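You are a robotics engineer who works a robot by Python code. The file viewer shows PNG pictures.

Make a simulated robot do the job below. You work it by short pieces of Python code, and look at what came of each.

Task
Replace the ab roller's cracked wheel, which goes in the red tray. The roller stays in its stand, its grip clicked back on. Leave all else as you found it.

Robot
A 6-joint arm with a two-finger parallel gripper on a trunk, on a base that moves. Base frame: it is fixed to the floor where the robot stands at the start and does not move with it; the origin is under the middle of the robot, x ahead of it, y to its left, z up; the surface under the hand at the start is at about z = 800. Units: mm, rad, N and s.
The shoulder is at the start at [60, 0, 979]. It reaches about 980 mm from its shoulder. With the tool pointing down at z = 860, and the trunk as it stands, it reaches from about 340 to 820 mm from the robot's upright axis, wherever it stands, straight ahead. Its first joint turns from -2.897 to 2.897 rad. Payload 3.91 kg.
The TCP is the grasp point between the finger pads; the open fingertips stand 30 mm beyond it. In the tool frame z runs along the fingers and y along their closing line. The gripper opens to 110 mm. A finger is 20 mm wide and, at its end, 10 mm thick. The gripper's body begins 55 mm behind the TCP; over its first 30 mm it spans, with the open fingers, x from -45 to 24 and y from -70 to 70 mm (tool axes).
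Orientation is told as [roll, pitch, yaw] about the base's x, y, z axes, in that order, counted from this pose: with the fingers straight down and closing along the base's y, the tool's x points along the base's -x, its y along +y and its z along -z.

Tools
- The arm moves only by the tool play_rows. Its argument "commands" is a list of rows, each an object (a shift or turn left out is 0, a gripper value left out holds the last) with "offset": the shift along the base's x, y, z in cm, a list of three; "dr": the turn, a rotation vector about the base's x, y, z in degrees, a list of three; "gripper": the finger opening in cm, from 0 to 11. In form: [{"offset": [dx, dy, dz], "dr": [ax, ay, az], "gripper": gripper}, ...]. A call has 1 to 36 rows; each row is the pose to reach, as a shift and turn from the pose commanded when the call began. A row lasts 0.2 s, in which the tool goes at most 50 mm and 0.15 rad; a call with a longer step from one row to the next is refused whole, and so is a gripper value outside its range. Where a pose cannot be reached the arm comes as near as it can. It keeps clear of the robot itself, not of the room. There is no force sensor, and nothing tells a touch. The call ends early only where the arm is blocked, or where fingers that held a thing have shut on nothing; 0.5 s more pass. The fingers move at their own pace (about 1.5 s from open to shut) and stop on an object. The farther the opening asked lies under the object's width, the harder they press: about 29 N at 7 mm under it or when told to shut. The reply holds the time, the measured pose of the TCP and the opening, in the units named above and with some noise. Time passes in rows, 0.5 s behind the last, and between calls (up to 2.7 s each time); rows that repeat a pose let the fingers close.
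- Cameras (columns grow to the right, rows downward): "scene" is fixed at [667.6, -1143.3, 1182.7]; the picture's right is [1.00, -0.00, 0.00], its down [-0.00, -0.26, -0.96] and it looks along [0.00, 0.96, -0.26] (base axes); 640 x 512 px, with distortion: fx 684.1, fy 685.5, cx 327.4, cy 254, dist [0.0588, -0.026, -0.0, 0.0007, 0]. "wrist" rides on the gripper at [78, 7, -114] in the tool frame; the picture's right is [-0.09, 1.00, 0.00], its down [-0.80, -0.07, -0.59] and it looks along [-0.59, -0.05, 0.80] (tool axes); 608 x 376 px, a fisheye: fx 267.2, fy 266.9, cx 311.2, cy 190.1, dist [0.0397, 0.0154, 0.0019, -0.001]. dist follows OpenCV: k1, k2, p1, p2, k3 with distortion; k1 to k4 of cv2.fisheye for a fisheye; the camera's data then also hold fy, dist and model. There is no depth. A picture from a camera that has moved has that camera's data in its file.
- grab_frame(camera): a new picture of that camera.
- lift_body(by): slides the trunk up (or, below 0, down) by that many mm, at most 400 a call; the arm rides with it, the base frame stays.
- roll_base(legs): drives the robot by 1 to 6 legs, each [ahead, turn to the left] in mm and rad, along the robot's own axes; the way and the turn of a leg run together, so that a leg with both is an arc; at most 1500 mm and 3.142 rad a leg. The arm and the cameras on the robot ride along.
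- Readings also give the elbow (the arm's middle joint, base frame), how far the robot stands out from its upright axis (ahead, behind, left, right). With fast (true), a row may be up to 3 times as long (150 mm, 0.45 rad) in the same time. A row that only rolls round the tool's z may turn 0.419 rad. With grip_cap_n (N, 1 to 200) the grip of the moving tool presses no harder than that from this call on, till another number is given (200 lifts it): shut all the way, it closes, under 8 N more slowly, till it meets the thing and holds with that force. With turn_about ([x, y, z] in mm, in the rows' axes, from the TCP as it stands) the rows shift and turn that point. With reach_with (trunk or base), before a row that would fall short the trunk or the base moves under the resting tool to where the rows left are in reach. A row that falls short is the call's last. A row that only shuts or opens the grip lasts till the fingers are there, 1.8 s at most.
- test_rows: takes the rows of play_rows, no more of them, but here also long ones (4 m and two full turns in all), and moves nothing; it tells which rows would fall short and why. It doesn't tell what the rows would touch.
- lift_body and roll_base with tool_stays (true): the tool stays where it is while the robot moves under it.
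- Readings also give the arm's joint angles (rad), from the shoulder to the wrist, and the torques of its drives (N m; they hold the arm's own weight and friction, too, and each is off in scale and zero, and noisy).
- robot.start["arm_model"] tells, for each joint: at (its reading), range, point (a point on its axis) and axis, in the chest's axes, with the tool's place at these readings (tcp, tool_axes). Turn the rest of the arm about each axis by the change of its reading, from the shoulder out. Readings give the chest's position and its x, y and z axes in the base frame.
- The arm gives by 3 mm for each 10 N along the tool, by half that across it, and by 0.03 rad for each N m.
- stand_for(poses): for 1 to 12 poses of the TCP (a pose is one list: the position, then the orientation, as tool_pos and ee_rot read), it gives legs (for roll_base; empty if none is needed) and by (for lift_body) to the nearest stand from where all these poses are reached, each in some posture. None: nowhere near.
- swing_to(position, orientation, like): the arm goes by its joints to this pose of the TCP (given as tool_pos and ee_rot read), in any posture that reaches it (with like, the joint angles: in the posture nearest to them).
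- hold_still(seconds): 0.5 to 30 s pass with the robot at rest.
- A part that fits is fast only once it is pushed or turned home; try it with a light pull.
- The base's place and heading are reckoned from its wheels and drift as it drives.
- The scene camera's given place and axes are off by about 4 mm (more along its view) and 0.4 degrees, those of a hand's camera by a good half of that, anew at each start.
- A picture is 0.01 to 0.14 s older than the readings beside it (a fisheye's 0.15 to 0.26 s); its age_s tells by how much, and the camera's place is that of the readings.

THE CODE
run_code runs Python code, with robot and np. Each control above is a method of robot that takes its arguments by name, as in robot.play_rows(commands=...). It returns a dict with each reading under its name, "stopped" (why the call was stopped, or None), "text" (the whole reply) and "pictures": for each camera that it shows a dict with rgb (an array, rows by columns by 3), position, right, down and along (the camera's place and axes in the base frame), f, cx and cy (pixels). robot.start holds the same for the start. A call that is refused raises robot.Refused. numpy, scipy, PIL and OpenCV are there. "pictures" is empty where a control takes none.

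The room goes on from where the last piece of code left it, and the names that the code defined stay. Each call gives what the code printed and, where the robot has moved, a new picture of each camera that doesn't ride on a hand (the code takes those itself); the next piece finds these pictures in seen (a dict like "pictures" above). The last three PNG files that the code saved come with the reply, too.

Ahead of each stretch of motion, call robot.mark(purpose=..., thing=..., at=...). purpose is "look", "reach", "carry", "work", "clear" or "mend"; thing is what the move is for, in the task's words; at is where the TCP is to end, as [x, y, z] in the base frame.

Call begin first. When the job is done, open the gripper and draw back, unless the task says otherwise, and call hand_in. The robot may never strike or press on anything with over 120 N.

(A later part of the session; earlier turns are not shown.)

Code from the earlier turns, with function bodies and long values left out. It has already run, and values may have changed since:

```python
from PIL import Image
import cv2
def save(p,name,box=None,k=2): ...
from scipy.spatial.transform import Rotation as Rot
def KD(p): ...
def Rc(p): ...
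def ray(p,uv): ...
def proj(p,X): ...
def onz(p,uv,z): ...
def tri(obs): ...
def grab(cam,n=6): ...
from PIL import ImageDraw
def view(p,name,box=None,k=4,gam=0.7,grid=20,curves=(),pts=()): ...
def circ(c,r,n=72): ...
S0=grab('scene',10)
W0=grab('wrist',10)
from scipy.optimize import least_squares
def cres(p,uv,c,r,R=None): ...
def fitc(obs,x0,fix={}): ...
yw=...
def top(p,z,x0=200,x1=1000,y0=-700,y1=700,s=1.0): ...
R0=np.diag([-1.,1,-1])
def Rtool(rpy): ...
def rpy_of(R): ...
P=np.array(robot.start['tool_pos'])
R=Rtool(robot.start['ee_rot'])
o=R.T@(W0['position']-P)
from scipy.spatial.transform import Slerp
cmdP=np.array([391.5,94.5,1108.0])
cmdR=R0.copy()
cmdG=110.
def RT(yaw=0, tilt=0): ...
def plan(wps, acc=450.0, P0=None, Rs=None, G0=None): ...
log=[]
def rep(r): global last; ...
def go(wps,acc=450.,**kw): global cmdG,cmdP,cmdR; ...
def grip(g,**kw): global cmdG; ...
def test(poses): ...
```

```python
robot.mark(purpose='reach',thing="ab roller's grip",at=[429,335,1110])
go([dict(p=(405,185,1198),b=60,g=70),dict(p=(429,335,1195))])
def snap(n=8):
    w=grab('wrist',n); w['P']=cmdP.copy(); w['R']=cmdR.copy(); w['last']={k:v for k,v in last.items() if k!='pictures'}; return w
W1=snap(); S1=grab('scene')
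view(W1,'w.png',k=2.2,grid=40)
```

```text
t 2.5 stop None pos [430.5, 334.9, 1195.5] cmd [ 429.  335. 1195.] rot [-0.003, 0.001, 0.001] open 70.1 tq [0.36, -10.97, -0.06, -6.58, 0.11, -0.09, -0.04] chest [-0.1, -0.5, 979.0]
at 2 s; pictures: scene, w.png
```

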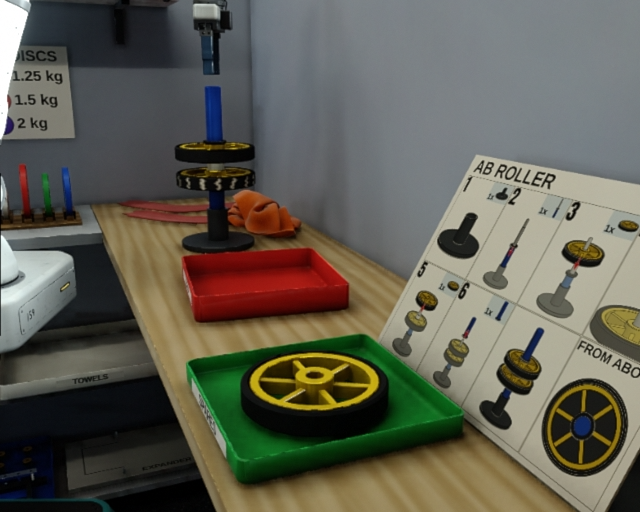

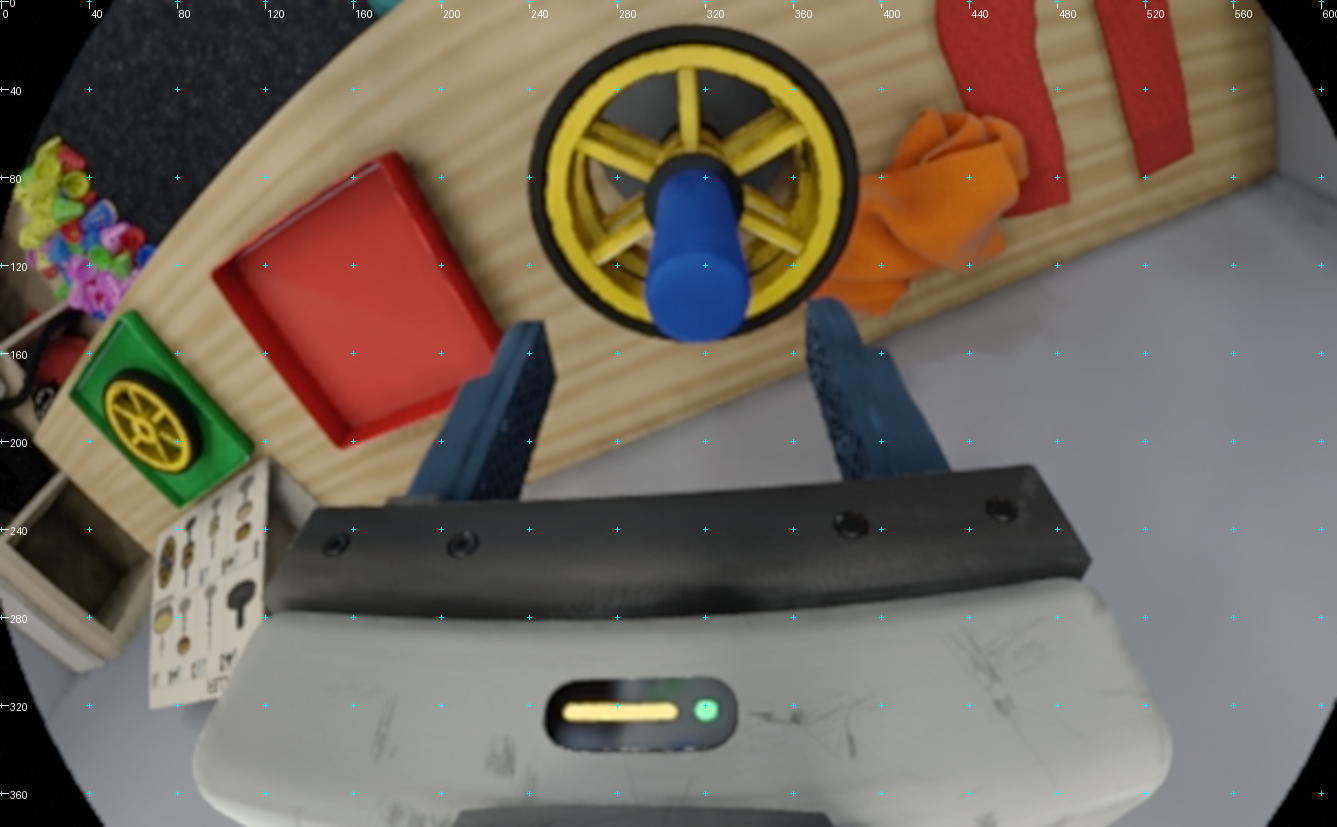

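```python
view(W1,'a.png',(220,0,400,190),6,grid=10,gam=.6)
view(W1,'b.png',(110,190,510,300),3.5,grid=10,gam=.6)
view(S1,'c.png',(170,0,260,110),9,grid=10,gam=.6)
print(W1['position'],W1['along'],W1['right'])
print(robot.grab_frame(camera='wrist').keys())
```

```text
[ 351.4  341.1 1310.4] [ 0.5921 -0.0534 -0.8041] [ 0.0875  0.9961 -0.0017]
dict_keys(['stopped', 'text', 'taken', 'pictures'])
at 2 s; pictures: a.png, b.png, c.png
```

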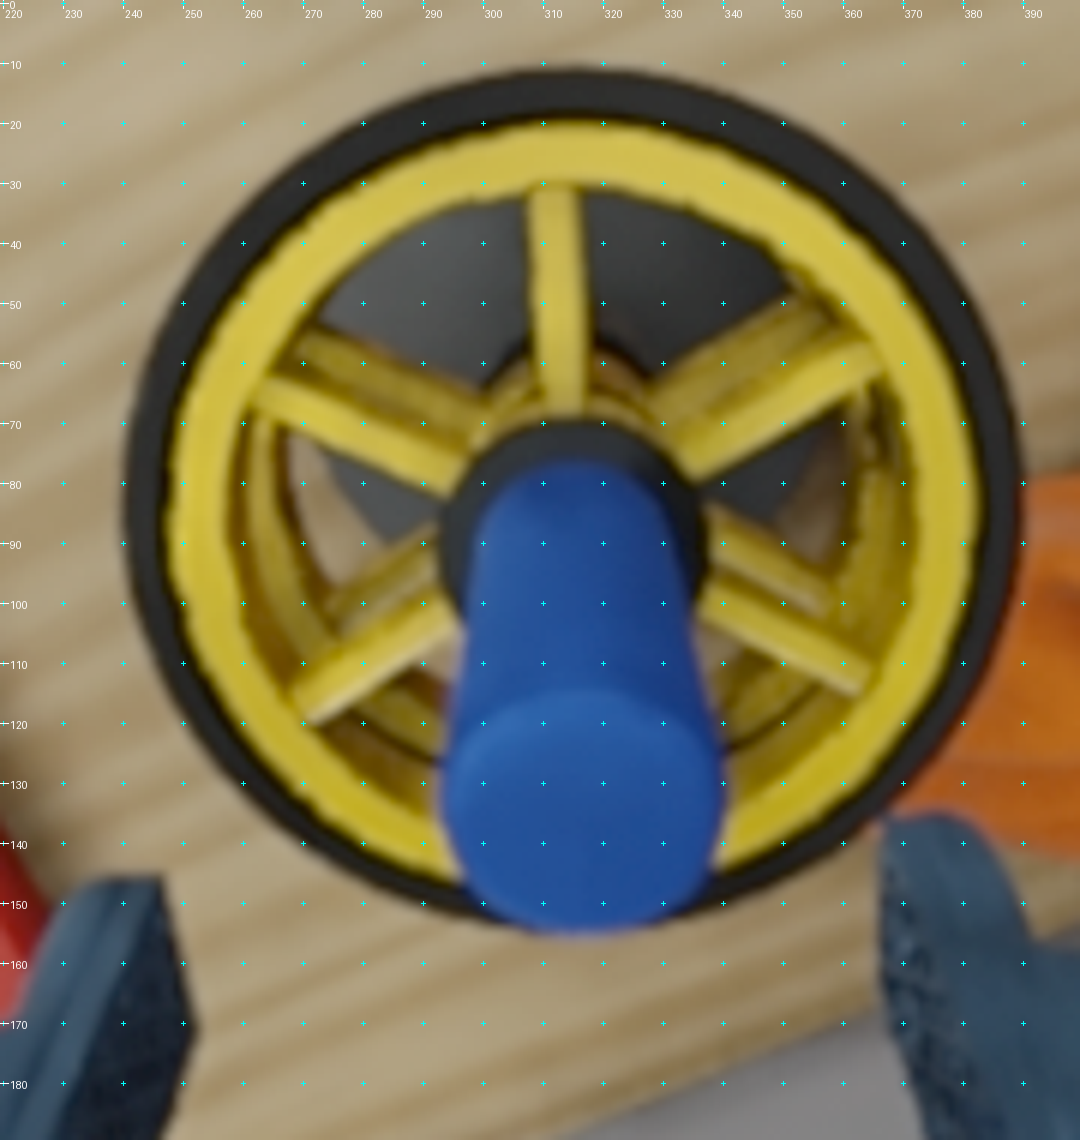

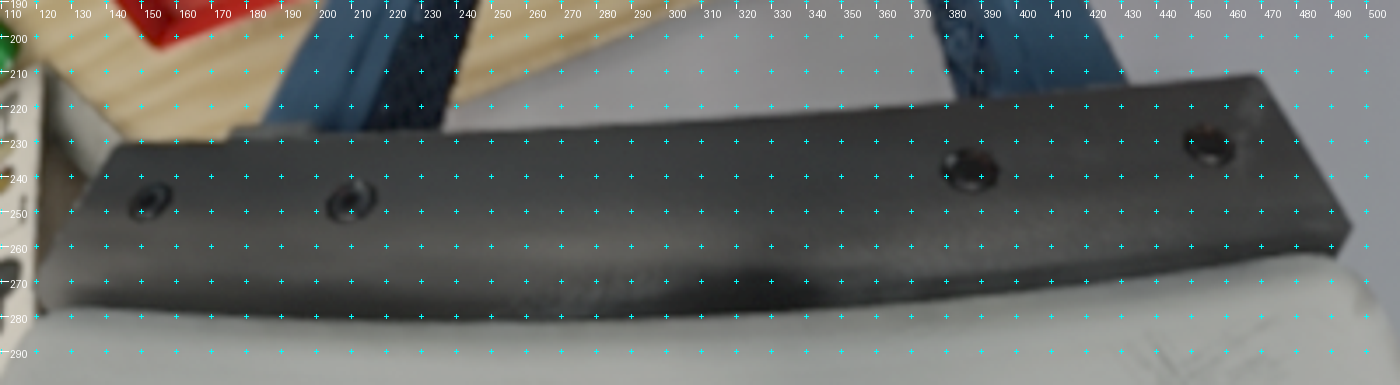

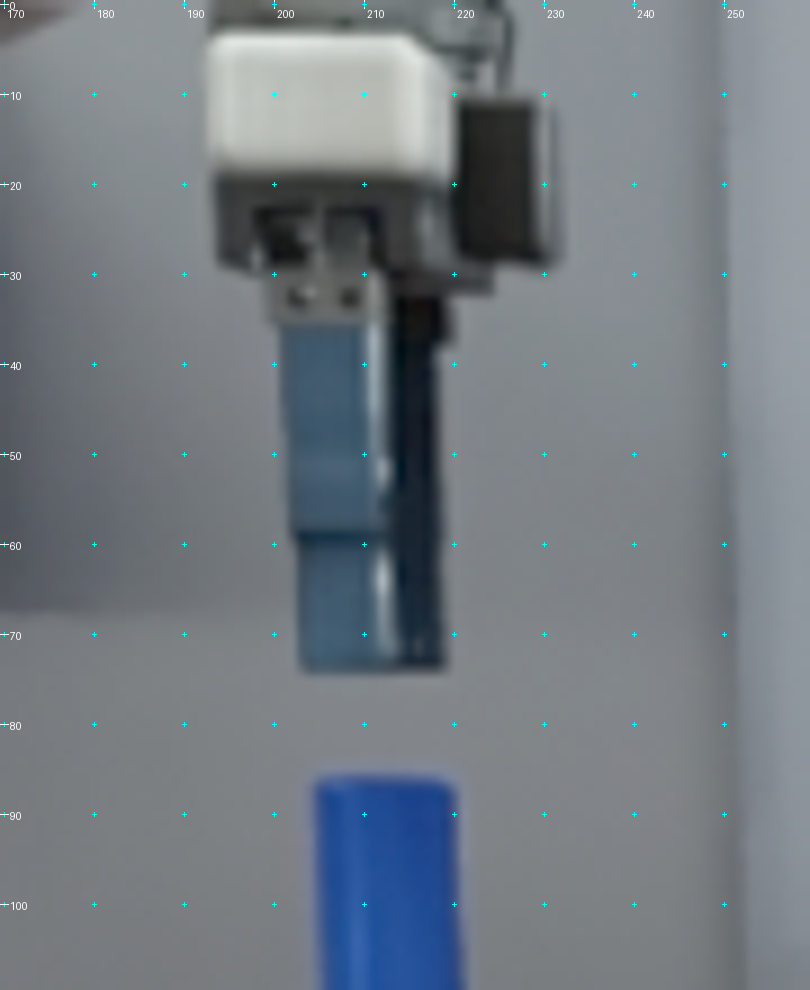

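```python
print([robot.grab_frame(camera='wrist')['pictures']['wrist']['position'] for i in range(3)])
Rm=Rot.from_matrix((Rc(W0)@Rtool(robot.start['ee_rot'])).T).as_matrix() # cam axes in tool (columns)
print(Rm.T, Rc(W1)@R0)
tm=np.array([77.6,6.7,-114.2])
def camtool(x):
    p=dict(W1); M=Rot.from_rotvec(x[3:6]).as_matrix()@Rm
    p['position']=tm+x[:3]; p['right'],p['down'],p['along']=M.T; return p
tips=[((10,-55,30),(216.3,149)),((-10,-55,30),(223.5,173)),((10,55,30),(398.5,134)),((-10,55,30),(396.5,160)),((10,-35,30),(246.5,145.5)),((-10,-35,30),(252.5,170.5)),((10,35,30),(366,135.3)),((-10,35,30),(366,161.5))]
def fres(x):
    p=camtool(x); r=[(proj(p,a)[0]-b)/.7 for a,b in tips]
    sx,sz,y1,y2,cy,cz=x[6:12]
    for a,b in [((sx,-y1,sz),(152.3,247)),((sx,-y2,sz),(210,247)),((sx,y2,sz),(386.5,238)),((sx,y1,sz),(455,231)),((sx,-cy,cz),(144,230.5)),((sx,cy,cz),(468.5,210.5))]: r.append((proj(p,a)[0]-b)/.7)
    return np.r_[np.concatenate(r),x[:3]/2.5,x[3:6]/.005,(sx-23)/1.5]
r=least_squares(fres,[0,0,0,0,0,0,23,-65,45,25,54,-56]); print(r.x.round(3),r.fun.round(1)); cal=r.x[:6]
def fix(w,c=None):
    c=cal if c is None else c
    Rt=Rot.from_matrix(Rc(w).T@Rm.T).as_matrix(); P=w['position']-Rt@tm
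    q=dict(w); q['position']=P+Rt@(tm+c[:3]); q['right'],q['down'],q['along']=(Rt@Rot.from_rotvec(c[3:6]).as_matrix()@Rm).T; q['Pm']=P;q['Rmeas']=Rt; return q
from scipy.ndimage import map_coordinates,gaussian_filter
def chan(p,kind):
    a=p['rgb'].astype(float)
    return {'lum':a@[.3,.59,.11],'yel':(a[...,0]+a[...,1])/2-a[...,2],'blue':a[...,2]-a[...,0],'b':a[...,2]}[kind]
def edges(p,c,r,kind='lum',sign=-1,w=3.,thr=8,angs=None,R=None):
    I=chan(p,kind); out=[]
    for a in np.radians(np.arange(0,360,5) if angs is None else angs):
        e=np.array([np.cos(a),np.sin(a),0]);t=np.array([-e[1],e[0],0])
        if R is not None: e=R@e;t=R@t
        q=proj(p,[c+e*r,c+e*(r+1),c+e*r+t*.1]); tt=q[2]-q[0]; n=np.array([tt[1],-tt[0]]); n/=np.linalg.norm(n); n*=np.sign(n@(q[1]-q[0]))
        s=np.arange(-w-1,w+1.01,.1); xy=q[0]+s[:,None]*n
        if xy.min()<1 or xy[:,0].max()>I.shape[1]-2 or xy[:,1].max()>I.shape[0]-2: continue
        v=map_coordinates(I,[xy[:,1],xy[:,0]],order=1); g=sign*(v[20:]-v[:-20])/2; g=gaussian_filter(g,3); i=np.argmax(g)
        if g[i]>thr and 0<i<len(g)-1: out.append(xy[i+10])
    return np.array(out)
F0,F1=fix(W0),fix(W1)
print(fitc([(F0,yw),(F1,[(314,19.5),(247,86),(382.5,84),(285,141),(350,138)])],[430,335,1018,75]))
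```

```text
[array([ 351.4,  341.1, 1310.4]), array([ 351.4,  341.1, 1310.4]), array([ 351.4,  341.1, 1310.4])]
[[-0.09065863  0.99588033 -0.00184094]
 [-0.80094573 -0.07401133 -0.59414498]
 [-0.59183355 -0.05238988  0.80435586]] [[-0.0875  0.9961  0.0017]
 [-0.8011 -0.0694 -0.5945]
 [-0.5921 -0.0534  0.8041]]
[-8.2700e-01  2.4790e+00  3.6750e+00  2.0000e-03 -4.0000e-03 -3.0000e-03
  2.2316e+01 -6.1572e+01  4.5910e+01  2.5137e+01  5.3964e+01 -5.3767e+01] [-0.4 -2.4  1.2  2.1  0.4 -2.1 -0.5  2.2  0.7 -2.4  1.7  1.9 -0.5 -1.6
 -1.4  2.8  0.3  0.6  0.2  0.4  0.2 -0.2  0.2 -0.6 -1.   0.1 -0.8 -0.1
 -0.3  1.   1.5  0.4 -0.8 -0.6 -0.5]
(array([ 431.6,  339.6, 1015.7,   74.7]), np.float64(0.8))
at 2 s; pictures: none, as the robot has not moved
```

```python
Rm=Rot.from_matrix([Rm,(Rc(W1)@R0).T,(Rc(W0)@R0).T]).mean().as_matrix()
def fres(x):
    p=camtool(x); hw=x[12]; r=[(proj(p,(np.sign(a[0])*hw,a[1],a[2]+x[13]))[0]-b)/.7 for a,b in tips]
    sx,sz,y1,y2,cy,cz=x[6:12]
    for a,b in [((sx,-y1,sz),(152.3,247)),((sx,-y2,sz),(210,247)),((sx,y2,sz),(386.5,238)),((sx,y1,sz),(455,231)),((sx,-cy,cz),(144,230.5)),((sx,cy,cz),(468.5,210.5))]: r.append((proj(p,a)[0]-b)/.7)
    return np.r_[np.concatenate(r),x[:3]/2.5,x[3:6]/.005,(sx-23)/1.5,x[13]/1.,(cz+55)/1.]
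r=least_squares(fres,[0,0,0,0,0,0,23,-65,45,25,54,-56,10,0]); print(r.x.round(3),r.fun.round(1)); cal=r.x[:6]
F0,F1=fix(W0),fix(W1)
def autofit(ps,x0,kind='lum',sign=-1,fixd={},ws=(5,3,2),angs=None,thr=8):
    x=np.array(x0,float)
    for w in ws:
        obs=[(p,edges(p,x[:3],x[3],kind,sign,w,thr,angs)) for p in ps]; obs=[o for o in obs if len(o[1])]
        x,e=fitc(obs,x,fixd)
    return x,e,[len(o[1]) for o in obs]
Y=autofit([F0,F1],[431,339,1016,75],'lum');print('yellow',Y)
print('tyre',autofit([F1],[431,339,1012,85],'lum',1,{2:1012}))
G=autofit([F1],[431,339,1139,16],'blue',-1,{2:1139},angs=np.arange(-100,101,10));print('grip top',G)
print('grip top man',fitc([(F1,[(316.5,114),(293,134),(340.5,131),(316,155),(300,120),(333,119)])],[431,339,1139,16],{2:1139}))
print('flange',fitc([(F1,[(314.5,69),(292.5,90),(337.5,89),(299,75),(331,75)]),(F0,[(554,132),(530.5,162),(540,174),(566,143),(540,139)])],[431,339,1027,23]))
for a,b in [((300,84),(178,69.5)),((169,142),(96,123)),((348,208),(232,162)),((108,224.3),(64,193))]: print(tri([(F0,a),(F1,b)]))
top(F1,800,200,900,-400,700).save('a.png')
view(F1,'b.png',(220,0,400,190),5,grid=10,gam=.6,curves=[circ(Y[0][:3],Y[0][3]),circ(G[0][:3],G[0][3])])
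```

```text
[-1.8020e+00  2.2860e+00  3.1800e+00 -0.0000e+00 -0.0000e+00 -2.0000e-03
  2.2307e+01 -6.2522e+01  4.5263e+01  2.4781e+01  5.3233e+01 -5.4802e+01
  8.8550e+00 -7.0600e-01] [-0.2 -0.4  0.  -0.1  0.7  0.1  0.3 -0.1  1.  -0.3  0.9 -0.3 -0.2  0.6
 -1.   0.5  0.3  0.6  0.2  0.4  0.2 -0.2  0.1 -0.6 -1.1  0.1 -0.9 -0.1
 -0.7  0.9  1.3 -0.  -0.1 -0.4 -0.5 -0.7  0.2]
yellow (array([ 432.1,  340.3, 1016. ,   74.3]), np.float64(0.59), [66, 65])
tyre (array([ 431.8,  340.7, 1012. ,   85.1]), np.float64(0.14), [72])
grip top (array([ 430.5,  340.4, 1139. ,   16.5]), np.float64(0.33), [21])
grip top man (array([ 430.7,  340.4, 1139. ,   16.1]), np.float64(0.48))
flange (array([ 432.1,  340.2, 1025.6,   25.1]), np.float64(0.62))
(array([412.33653768,  78.22015665, 808.27905002]), [array([ 0.3, -1.6]), array([-0.1,  1.3])])
(array([ 474.319042  , -155.73982726,  833.44444858]), [array([ 0.1, -0.5]), array([-0.1,  0.3])])
(array([622.95287857, 148.24859341, 843.61361631]), [array([ 2.7, -6.9]), array([-2.3,  5.9])])
(array([ 645.52637422, -404.88186769,  845.70274275]), [array([ 0.5, -0.9]), array([-0.5,  0.7])])
at 2 s; pictures: a.png, b.png
```

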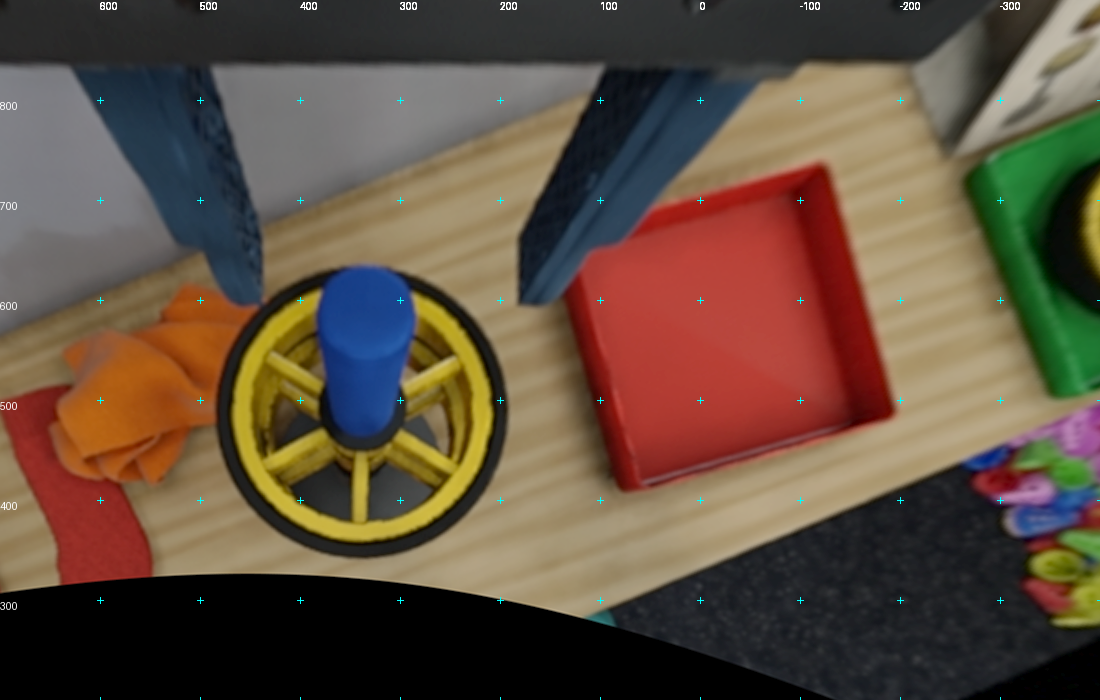

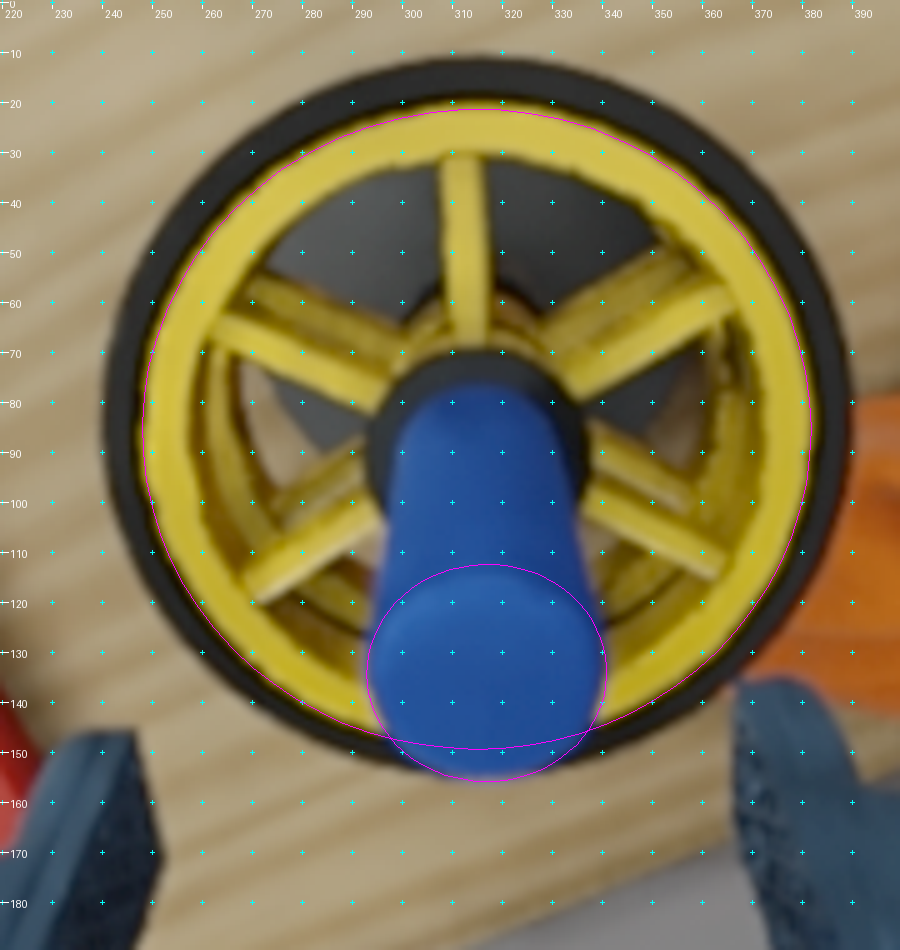

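```python
AX=np.array([431.2,340.1])
robot.mark(purpose='reach',thing="ab roller's grip",at=[431.2,340.1,1108])
go([dict(p=(*AX,1160),b=15,v=120),dict(p=(*AX,1108),v=100)])
W2=snap();F2=fix(W2)
print(autofit([F2],[431,340,1016,75],'lum',fixd={3:75}),autofit([F1],[431,340,1016,75],'lum',fixd={3:75}),autofit([F1,F2],[431,340,1016,75],'lum'))
grip(0)
W3=snap();S3=grab('scene')
view(W2,'a.png',(160,0,480,240),3.5,gam=.6);view(W3,'b.png',(160,0,480,240),3.5,gam=.6)
```

```text
t 4.1 stop None pos [432.5, 341.2, 1107.9] cmd [ 431.2  340.1 1108. ] rot [-0.001, 0.001, 0.001] open 70.1 tq [0.34, -10.82, -0.1, -6.82, 0.0, 0.08, -0.03] chest [0.0, -0.4, 979.0]
(array([ 433.3,  340.4, 1013.8,   75. ]), np.float64(0.26), [53]) (array([ 432.2,  340.4, 1012.3,   75. ]), np.float64(0.3), [65]) (array([ 431.1,  340.5, 1018.8,   73.2]), np.float64(0.46), [65, 53])
t 5.1 stop None pos [433.0, 340.8, 1107.5] cmd [ 431.2  340.1 1108. ] rot [-0.001, 0.001, 0.001] open 33.1 tq [-0.03, -10.63, -0.09, -6.91, 0.0, 0.03, 0.0] chest [0.0, -0.4, 979.0]
at 5 s; pictures: scene, a.png, b.png
```

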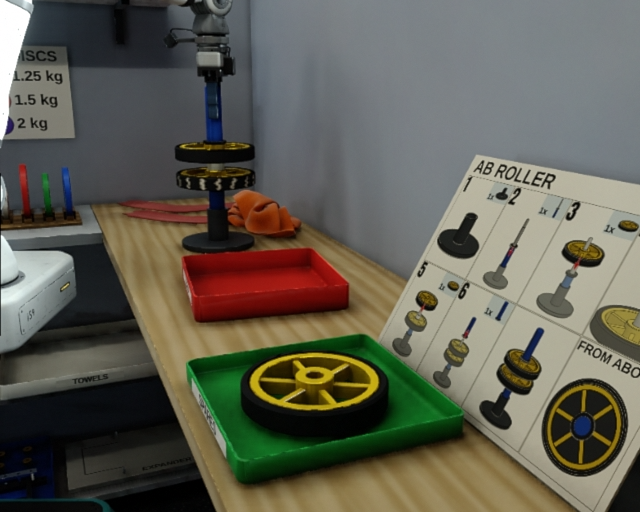

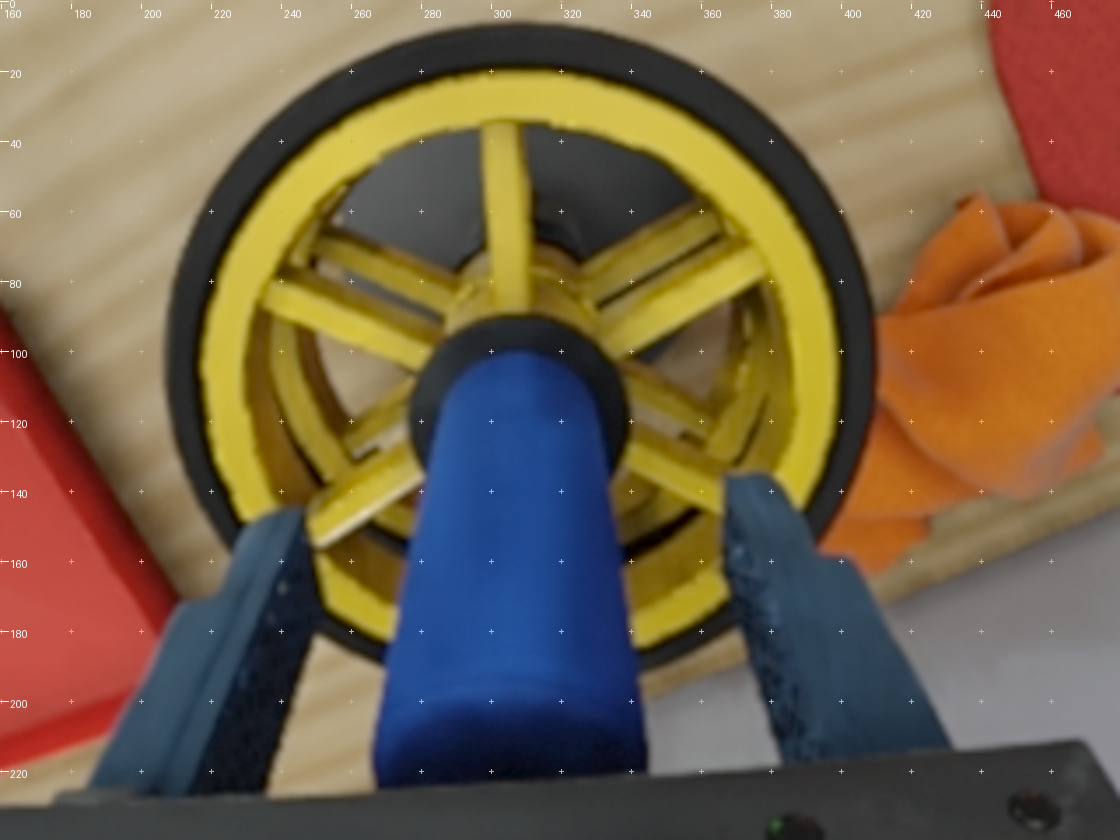

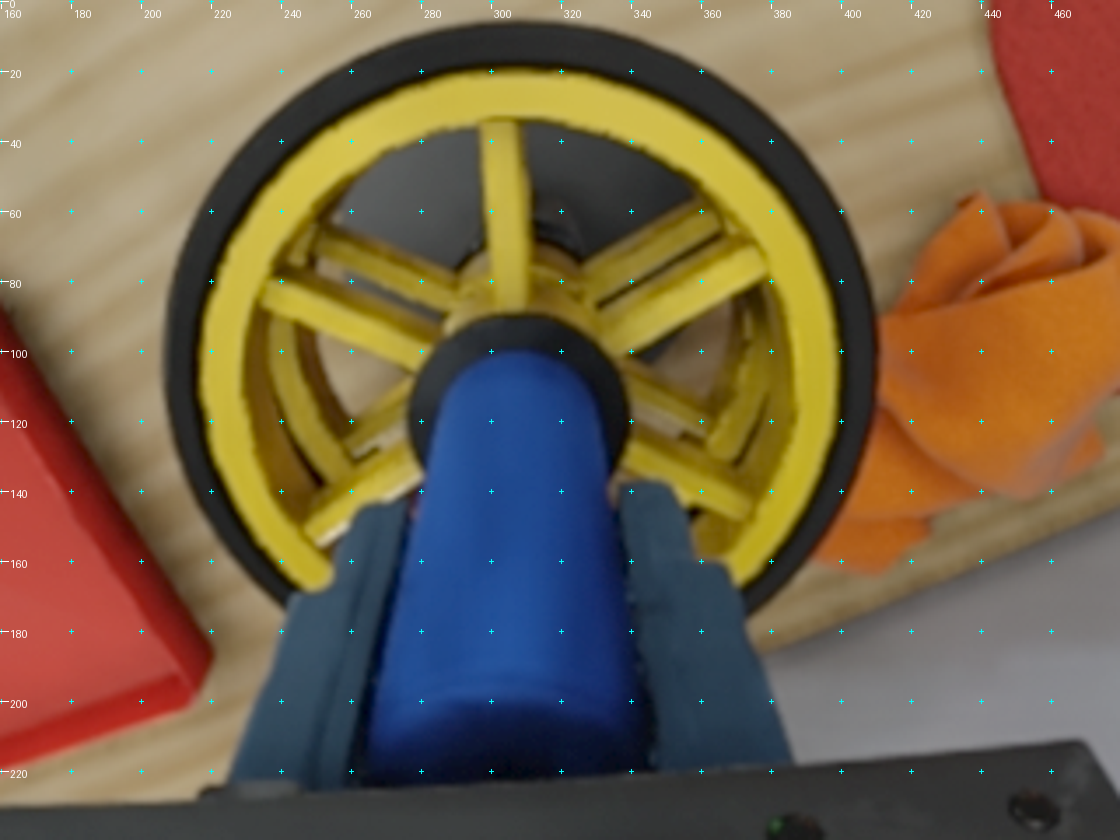

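```python
robot.mark(purpose='work',thing="ab roller's grip",at=[*AX,1133])
go([dict(p=(*AX,1133),v=35)])
W4=snap();S4=grab('scene')
view(W4,'a.png',(160,0,480,240),3.5,gam=.6);view(S4,'b.png',(160,40,280,260),5,gam=.6,grid=10)
```

```text
t 6.6 stop None pos [433.1, 340.6, 1131.5] cmd [ 431.2  340.1 1133. ] rot [-0.001, 0.001, 0.001] open 32.8 tq [0.02, -13.78, -0.12, -8.92, 0.02, 0.05, 0.0] chest [0.3, -0.2, 978.9]
at 7 s; pictures: scene, a.png, b.png
```

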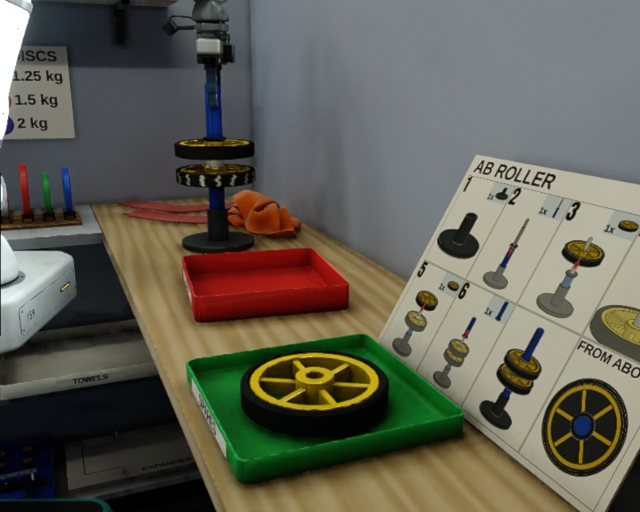

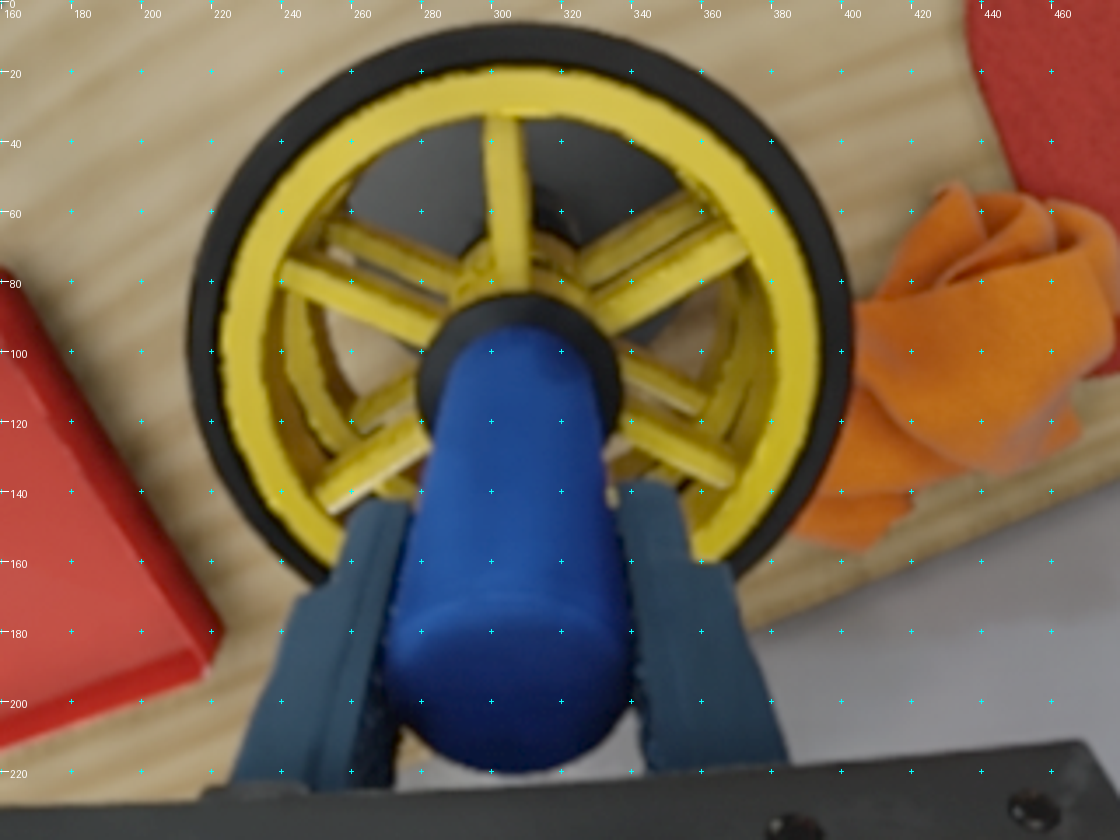

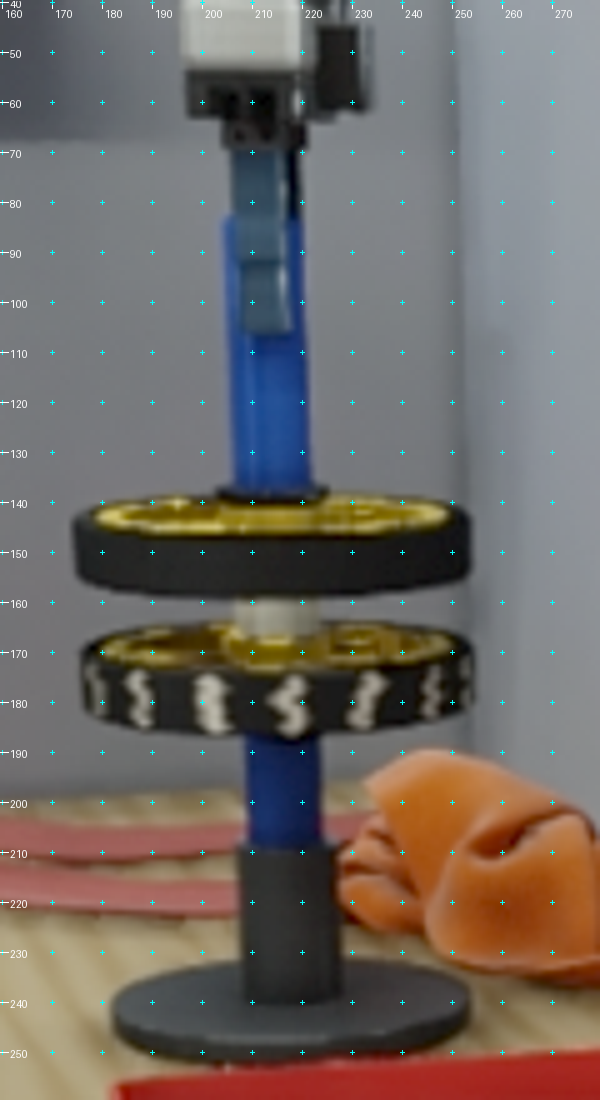

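```python
print(last['text'])
S5=grab('scene',12);W5=snap()
def side(ps,name,box,k=6,gam=.5,grid=10):
    ims=[]
    for p in ps:
        view(p,'/tmp/t.jpg',box,k,gam,grid); ims.append(np.array(Image.open('/tmp/t.jpg')))
    Image.fromarray(np.hstack(ims)).save(name)
side([S3,S4,S5],'a.png',(170,70,260,260),5.5)
def shift(p,q,box):
    a=chan(p,'lum').astype(np.float32);b=chan(q,'lum').astype(np.float32); x0,y0,x1,y1=box
    M=np.array([[1,0,x0],[0,1,y0]],np.float32)
    r=cv2.matchTemplate(b[y0-12:y1+12,x0-4:x1+4],a[y0:y1,x0:x1],cv2.TM_CCOEFF_NORMED); j,i=np.unravel_index(r.argmax(),r.shape); M[0,2]+=i-4;M[1,2]+=j-12
    cc,M=cv2.findTransformECC(a[y0:y1,x0:x1].copy(),b,M,cv2.MOTION_TRANSLATION,(3,100,1e-5),None,1); return (M[:,2]-[x0,y0]).round(2)
for n,b in dict(stand=(180,226,228,249),low=(172,165,230,188),top=(170,138,256,160)).items(): print(n,shift(S0,S3,b),shift(S0,S4,b),shift(S0,S5,b))
# rectify the sheet
src=np.float32([[476.5,154],[378,340],[593,512],[640,184]])
view(S5,'b.png',(420,290,520,410),10,1,0)
view(S5,'c.png',(470,190,620,330),8,1,0)
```

```text
time: 6.6
tool_pos: [433.1, 340.6, 1131.5]
ee_rot: [-0.001, 0.001, 0.001]
opening: 32.8
joint angles: [-0.742, 0.244, 0.0, 1.485, 0.0, 1.412, 0.742]
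joint torques: [0.02, -13.78, -0.12, -8.92, 0.02, 0.05, 0.0]
elbow: [158.8, 92.5, 1356.3]
joints allow a turn about the tool's z of: [2.269, -3.665]
trunk travel left (down, up): [-404.0, 206.0]
robot x, y, heading: [0.7, 1.0, -0.002]
stands out: [488.0, 260.0, 397.0, 263.0]
chest position: [0.3, -0.2, 978.9]
chest axes: [[1.0, 0.0, -0.0005], [0.0, 1.0, -0.0003], [0.0005, 0.0003, 1.0]]
stand [ 0.01 -0.07] [ 0.03 -0.05] [ 0.02 -0.05]
low [ 0.02 -0.05] [-0.23 -3.39] [-0.22 -3.39]
top [-0.05  0.  ] [-0.33 -3.27] [-0.32 -3.27]
at 7 s; pictures: a.png, b.png, c.png
```

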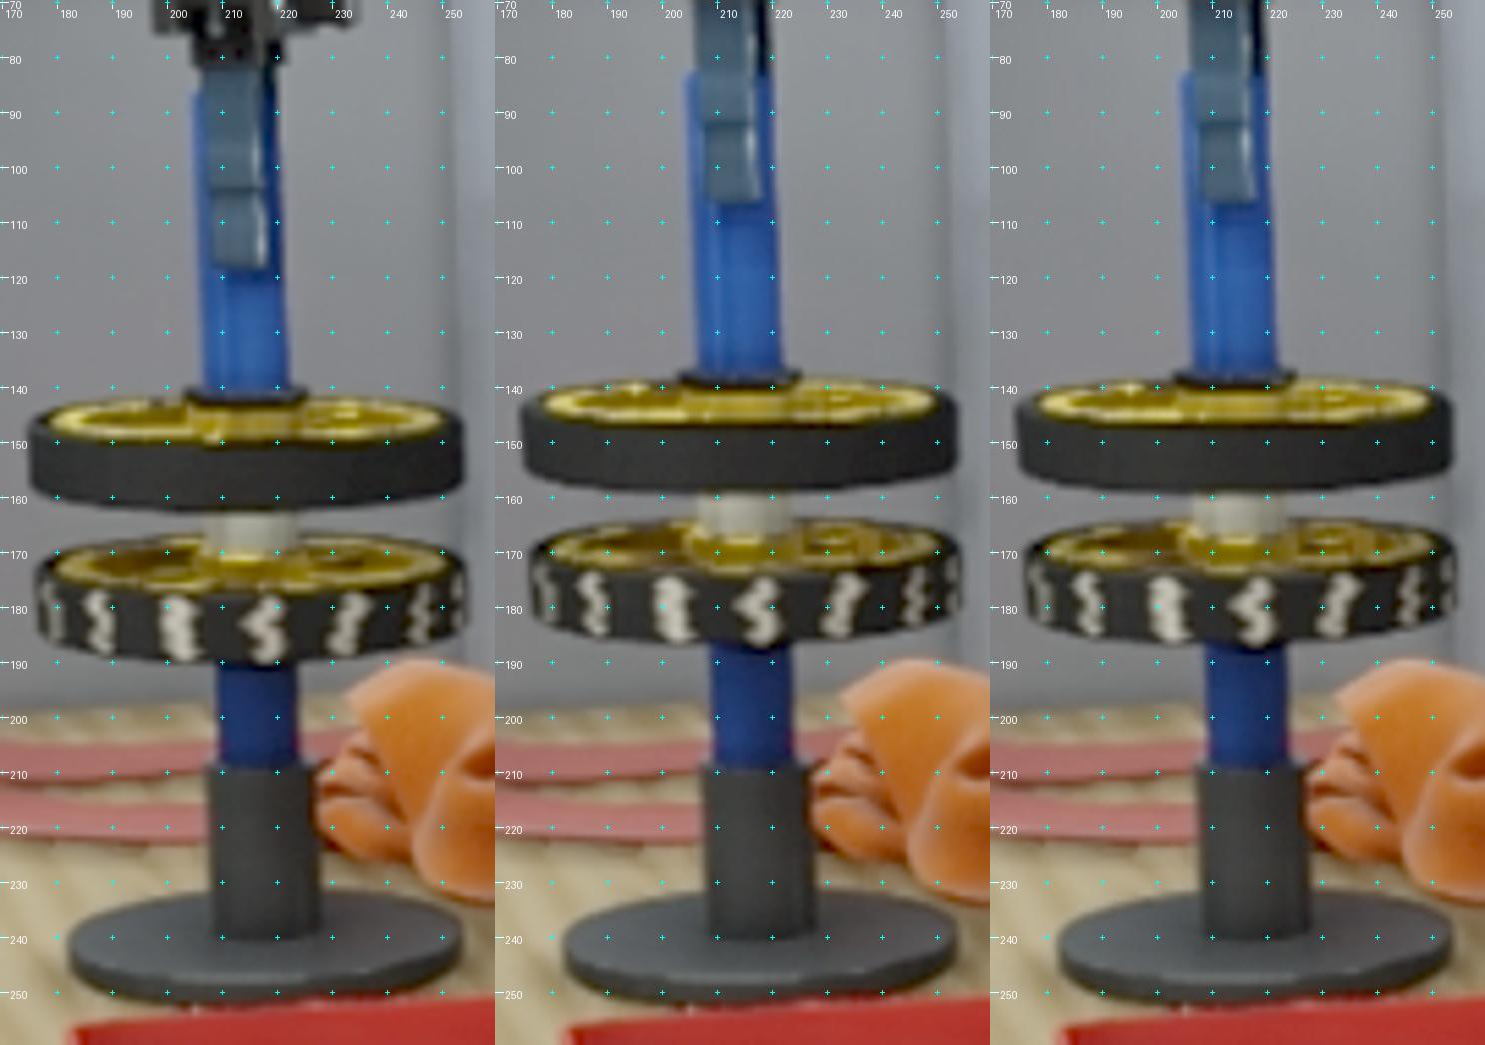

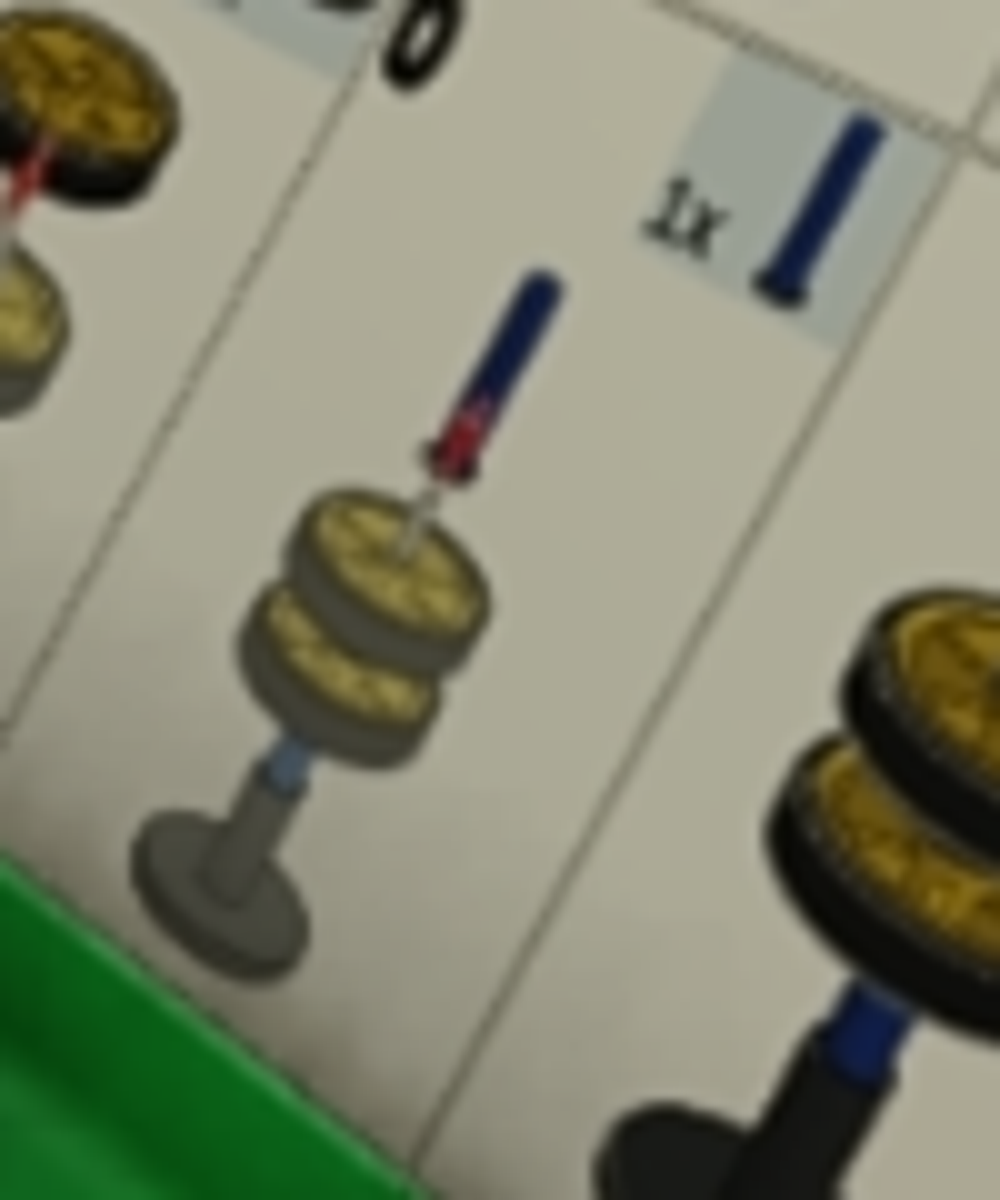

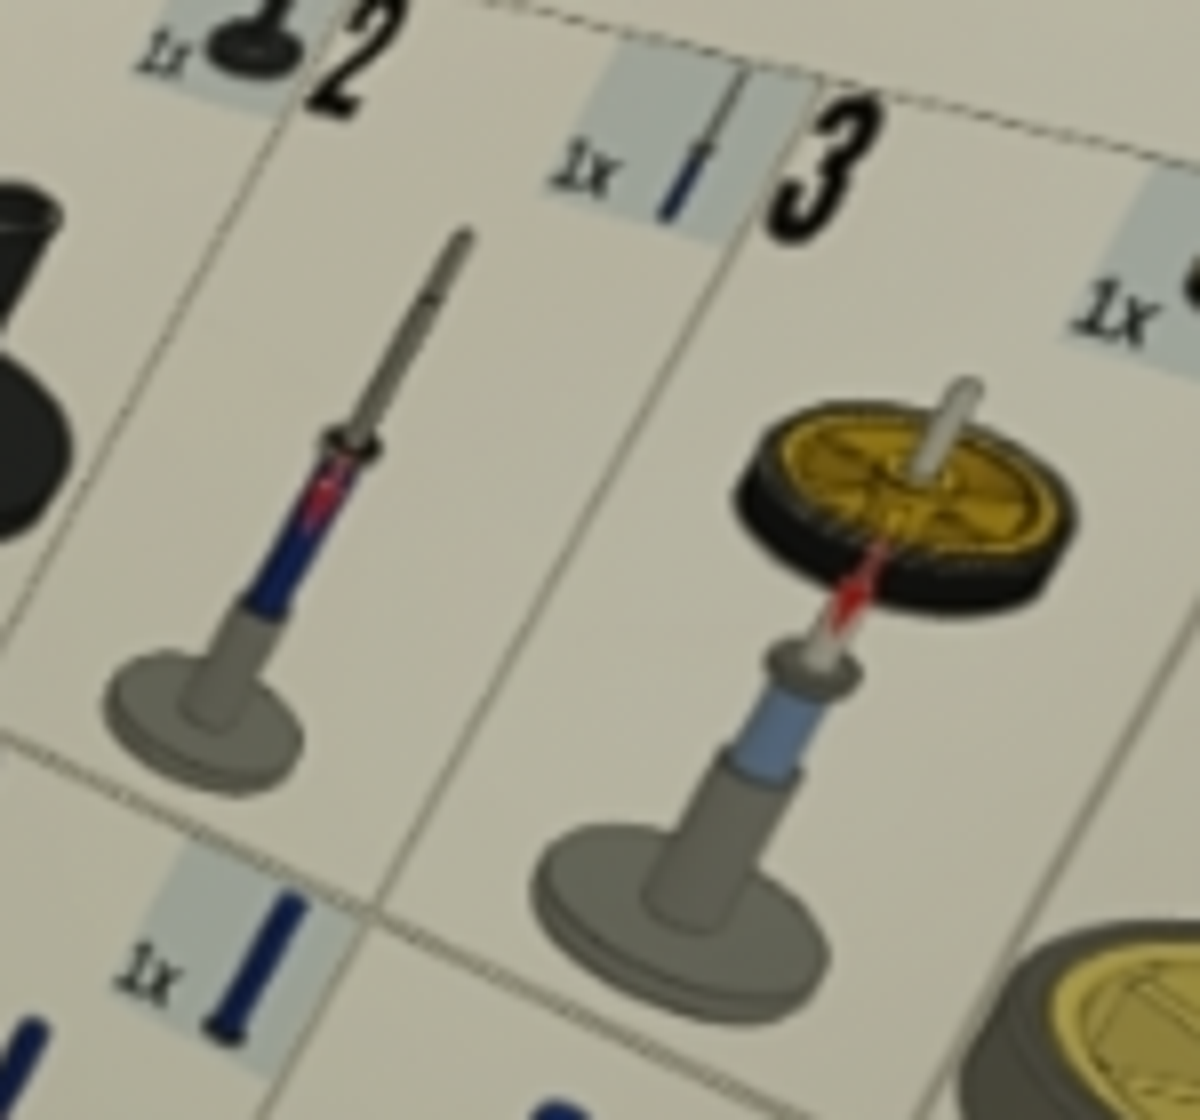

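```python
def fz():
    t=last['joint torques']; return round(-(t[1]+10.75)/.505,1),round(-(t[3]+6.87)/.37,1),round((cmdP[2]-last['tool_pos'][2]-.2)/.3,1)
def state():
    s=grab('scene',6)
    print('   pull N',fz(),{n:(-2.1*shift(S0,s,b)[1]).round(1) for n,b in dict(stand=(180,226,228,249),low=(172,165,230,188),top=(170,144,256,160)).items()}); return s
robot.mark(purpose='mend',thing="ab roller",at=[*AX,1118])
go([dict(p=(*AX,1124),v=25)]);s1=state()
go([dict(p=(*AX,1118),v=25)]);s2=state()
W6=snap()
side([S5,s1,s2],'a.png',(170,70,260,260),5)
```

```text
t 7.6 stop None pos [431.9, 341.9, 1125.1] cmd [ 431.2  340.1 1124. ] rot [-0.003, -0.001, 0.001] open 32.8 tq [-0.31, -11.63, -0.13, -7.77, 0.17, 0.2, 0.01] chest [0.2, -0.3, 979.0]
   pull N (1.7, 2.4, np.float64(-4.3)) {'stand': np.float64(0.1), 'low': np.float64(0.1), 'top': np.float64(0.3)}
t 8.2 stop None pos [431.7, 339.7, 1124.5] cmd [ 431.2  340.1 1118. ] rot [0.0, -0.009, 0.001] open 32.8 tq [0.09, -6.98, -0.12, -3.98, 0.29, 0.05, -0.03] chest [-0.4, -0.8, 979.3]
   pull N (-7.5, -7.8, np.float64(-22.3)) {'stand': np.float64(0.2), 'low': np.float64(0.1), 'top': np.float64(0.2)}
at 8 s; pictures: scene, a.png
```

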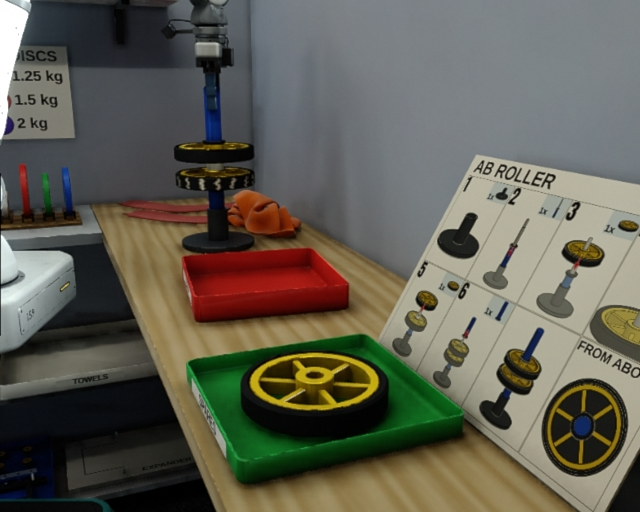

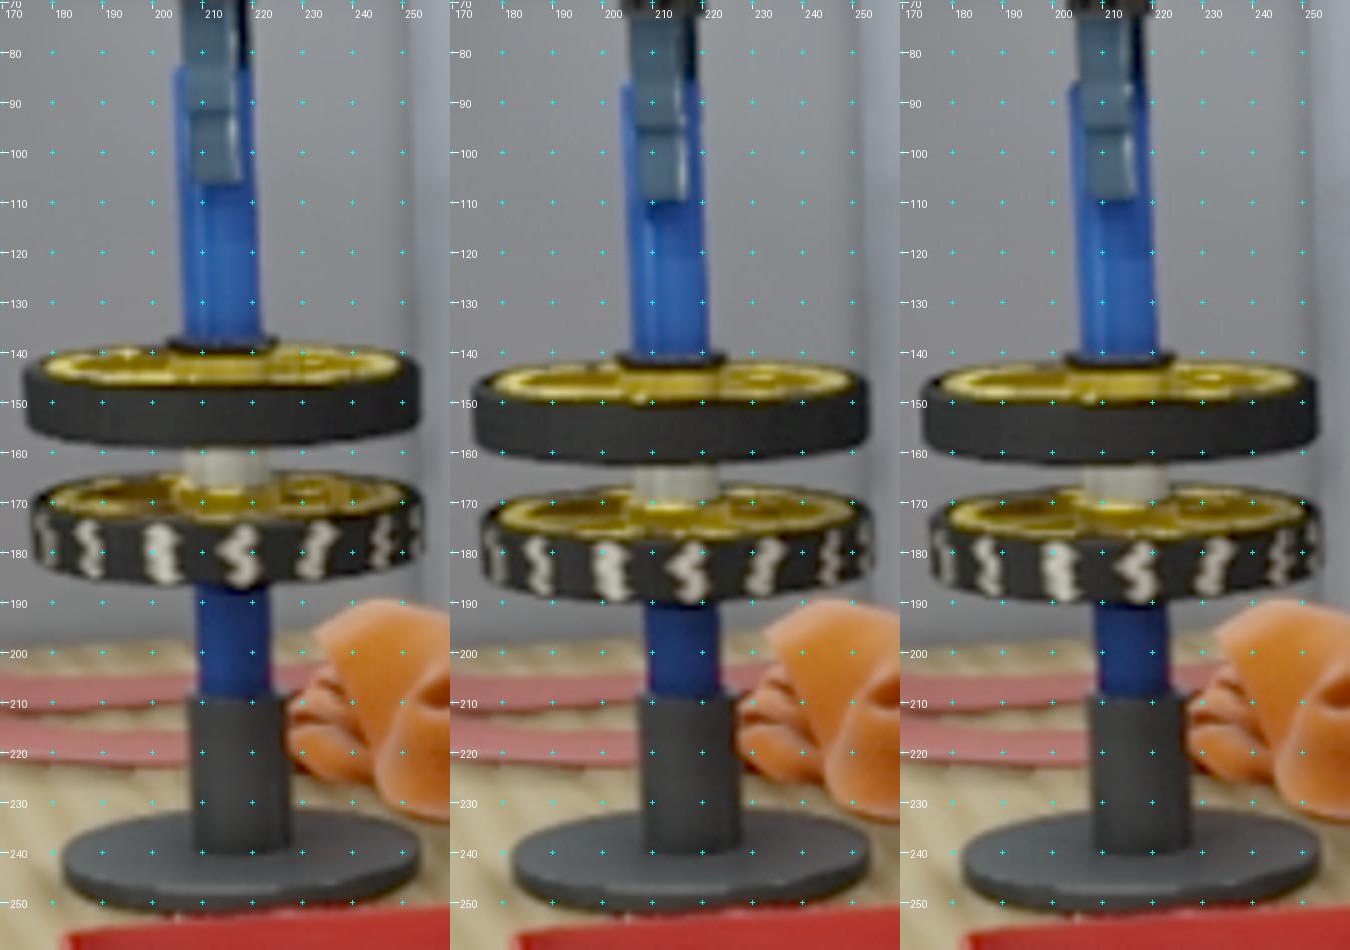

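```python
rep(robot.hold_still(seconds=0.5));s3=state();print(last['text'])
W7=snap()
side([W3,W5,W7],'a.png',(230,60,390,240),3.2,.6)
```

```text
t 8.7 stop None pos [432.1, 339.7, 1124.5] cmd [ 431.2  340.1 1118. ] rot [0.0, -0.009, 0.001] open 32.8 tq [-0.4, -7.38, -0.07, -3.81, 0.24, 0.16, -0.01] chest [-0.4, -0.8, 979.0]
   pull N (-6.7, -8.3, np.float64(-22.3)) {'stand': np.float64(0.2), 'low': np.float64(0.1), 'top': np.float64(0.1)}
time: 8.7
tool_pos: [432.1, 339.7, 1124.5]
ee_rot: [0.0, -0.009, 0.001]
opening: 32.8
joint angles: [-0.744, 0.243, 0.0, 1.508, -0.002, 1.388, 0.744]
joint torques: [-0.4, -7.38, -0.07, -3.81, 0.24, 0.16, -0.01]
elbow: [158.9, 90.9, 1359.6]
trunk travel left (down, up): [-404.0, 206.0]
robot x, y, heading: [0.7, 1.0, -0.002]
stands out: [486.0, 260.0, 396.0, 263.0]
chest position: [-0.4, -0.8, 979.0]
chest axes: [[1.0, 0.0, 0.0004], [0.0, 1.0, 0.0004], [-0.0004, -0.0004, 1.0]]
at 9 s; pictures: scene, a.png
```

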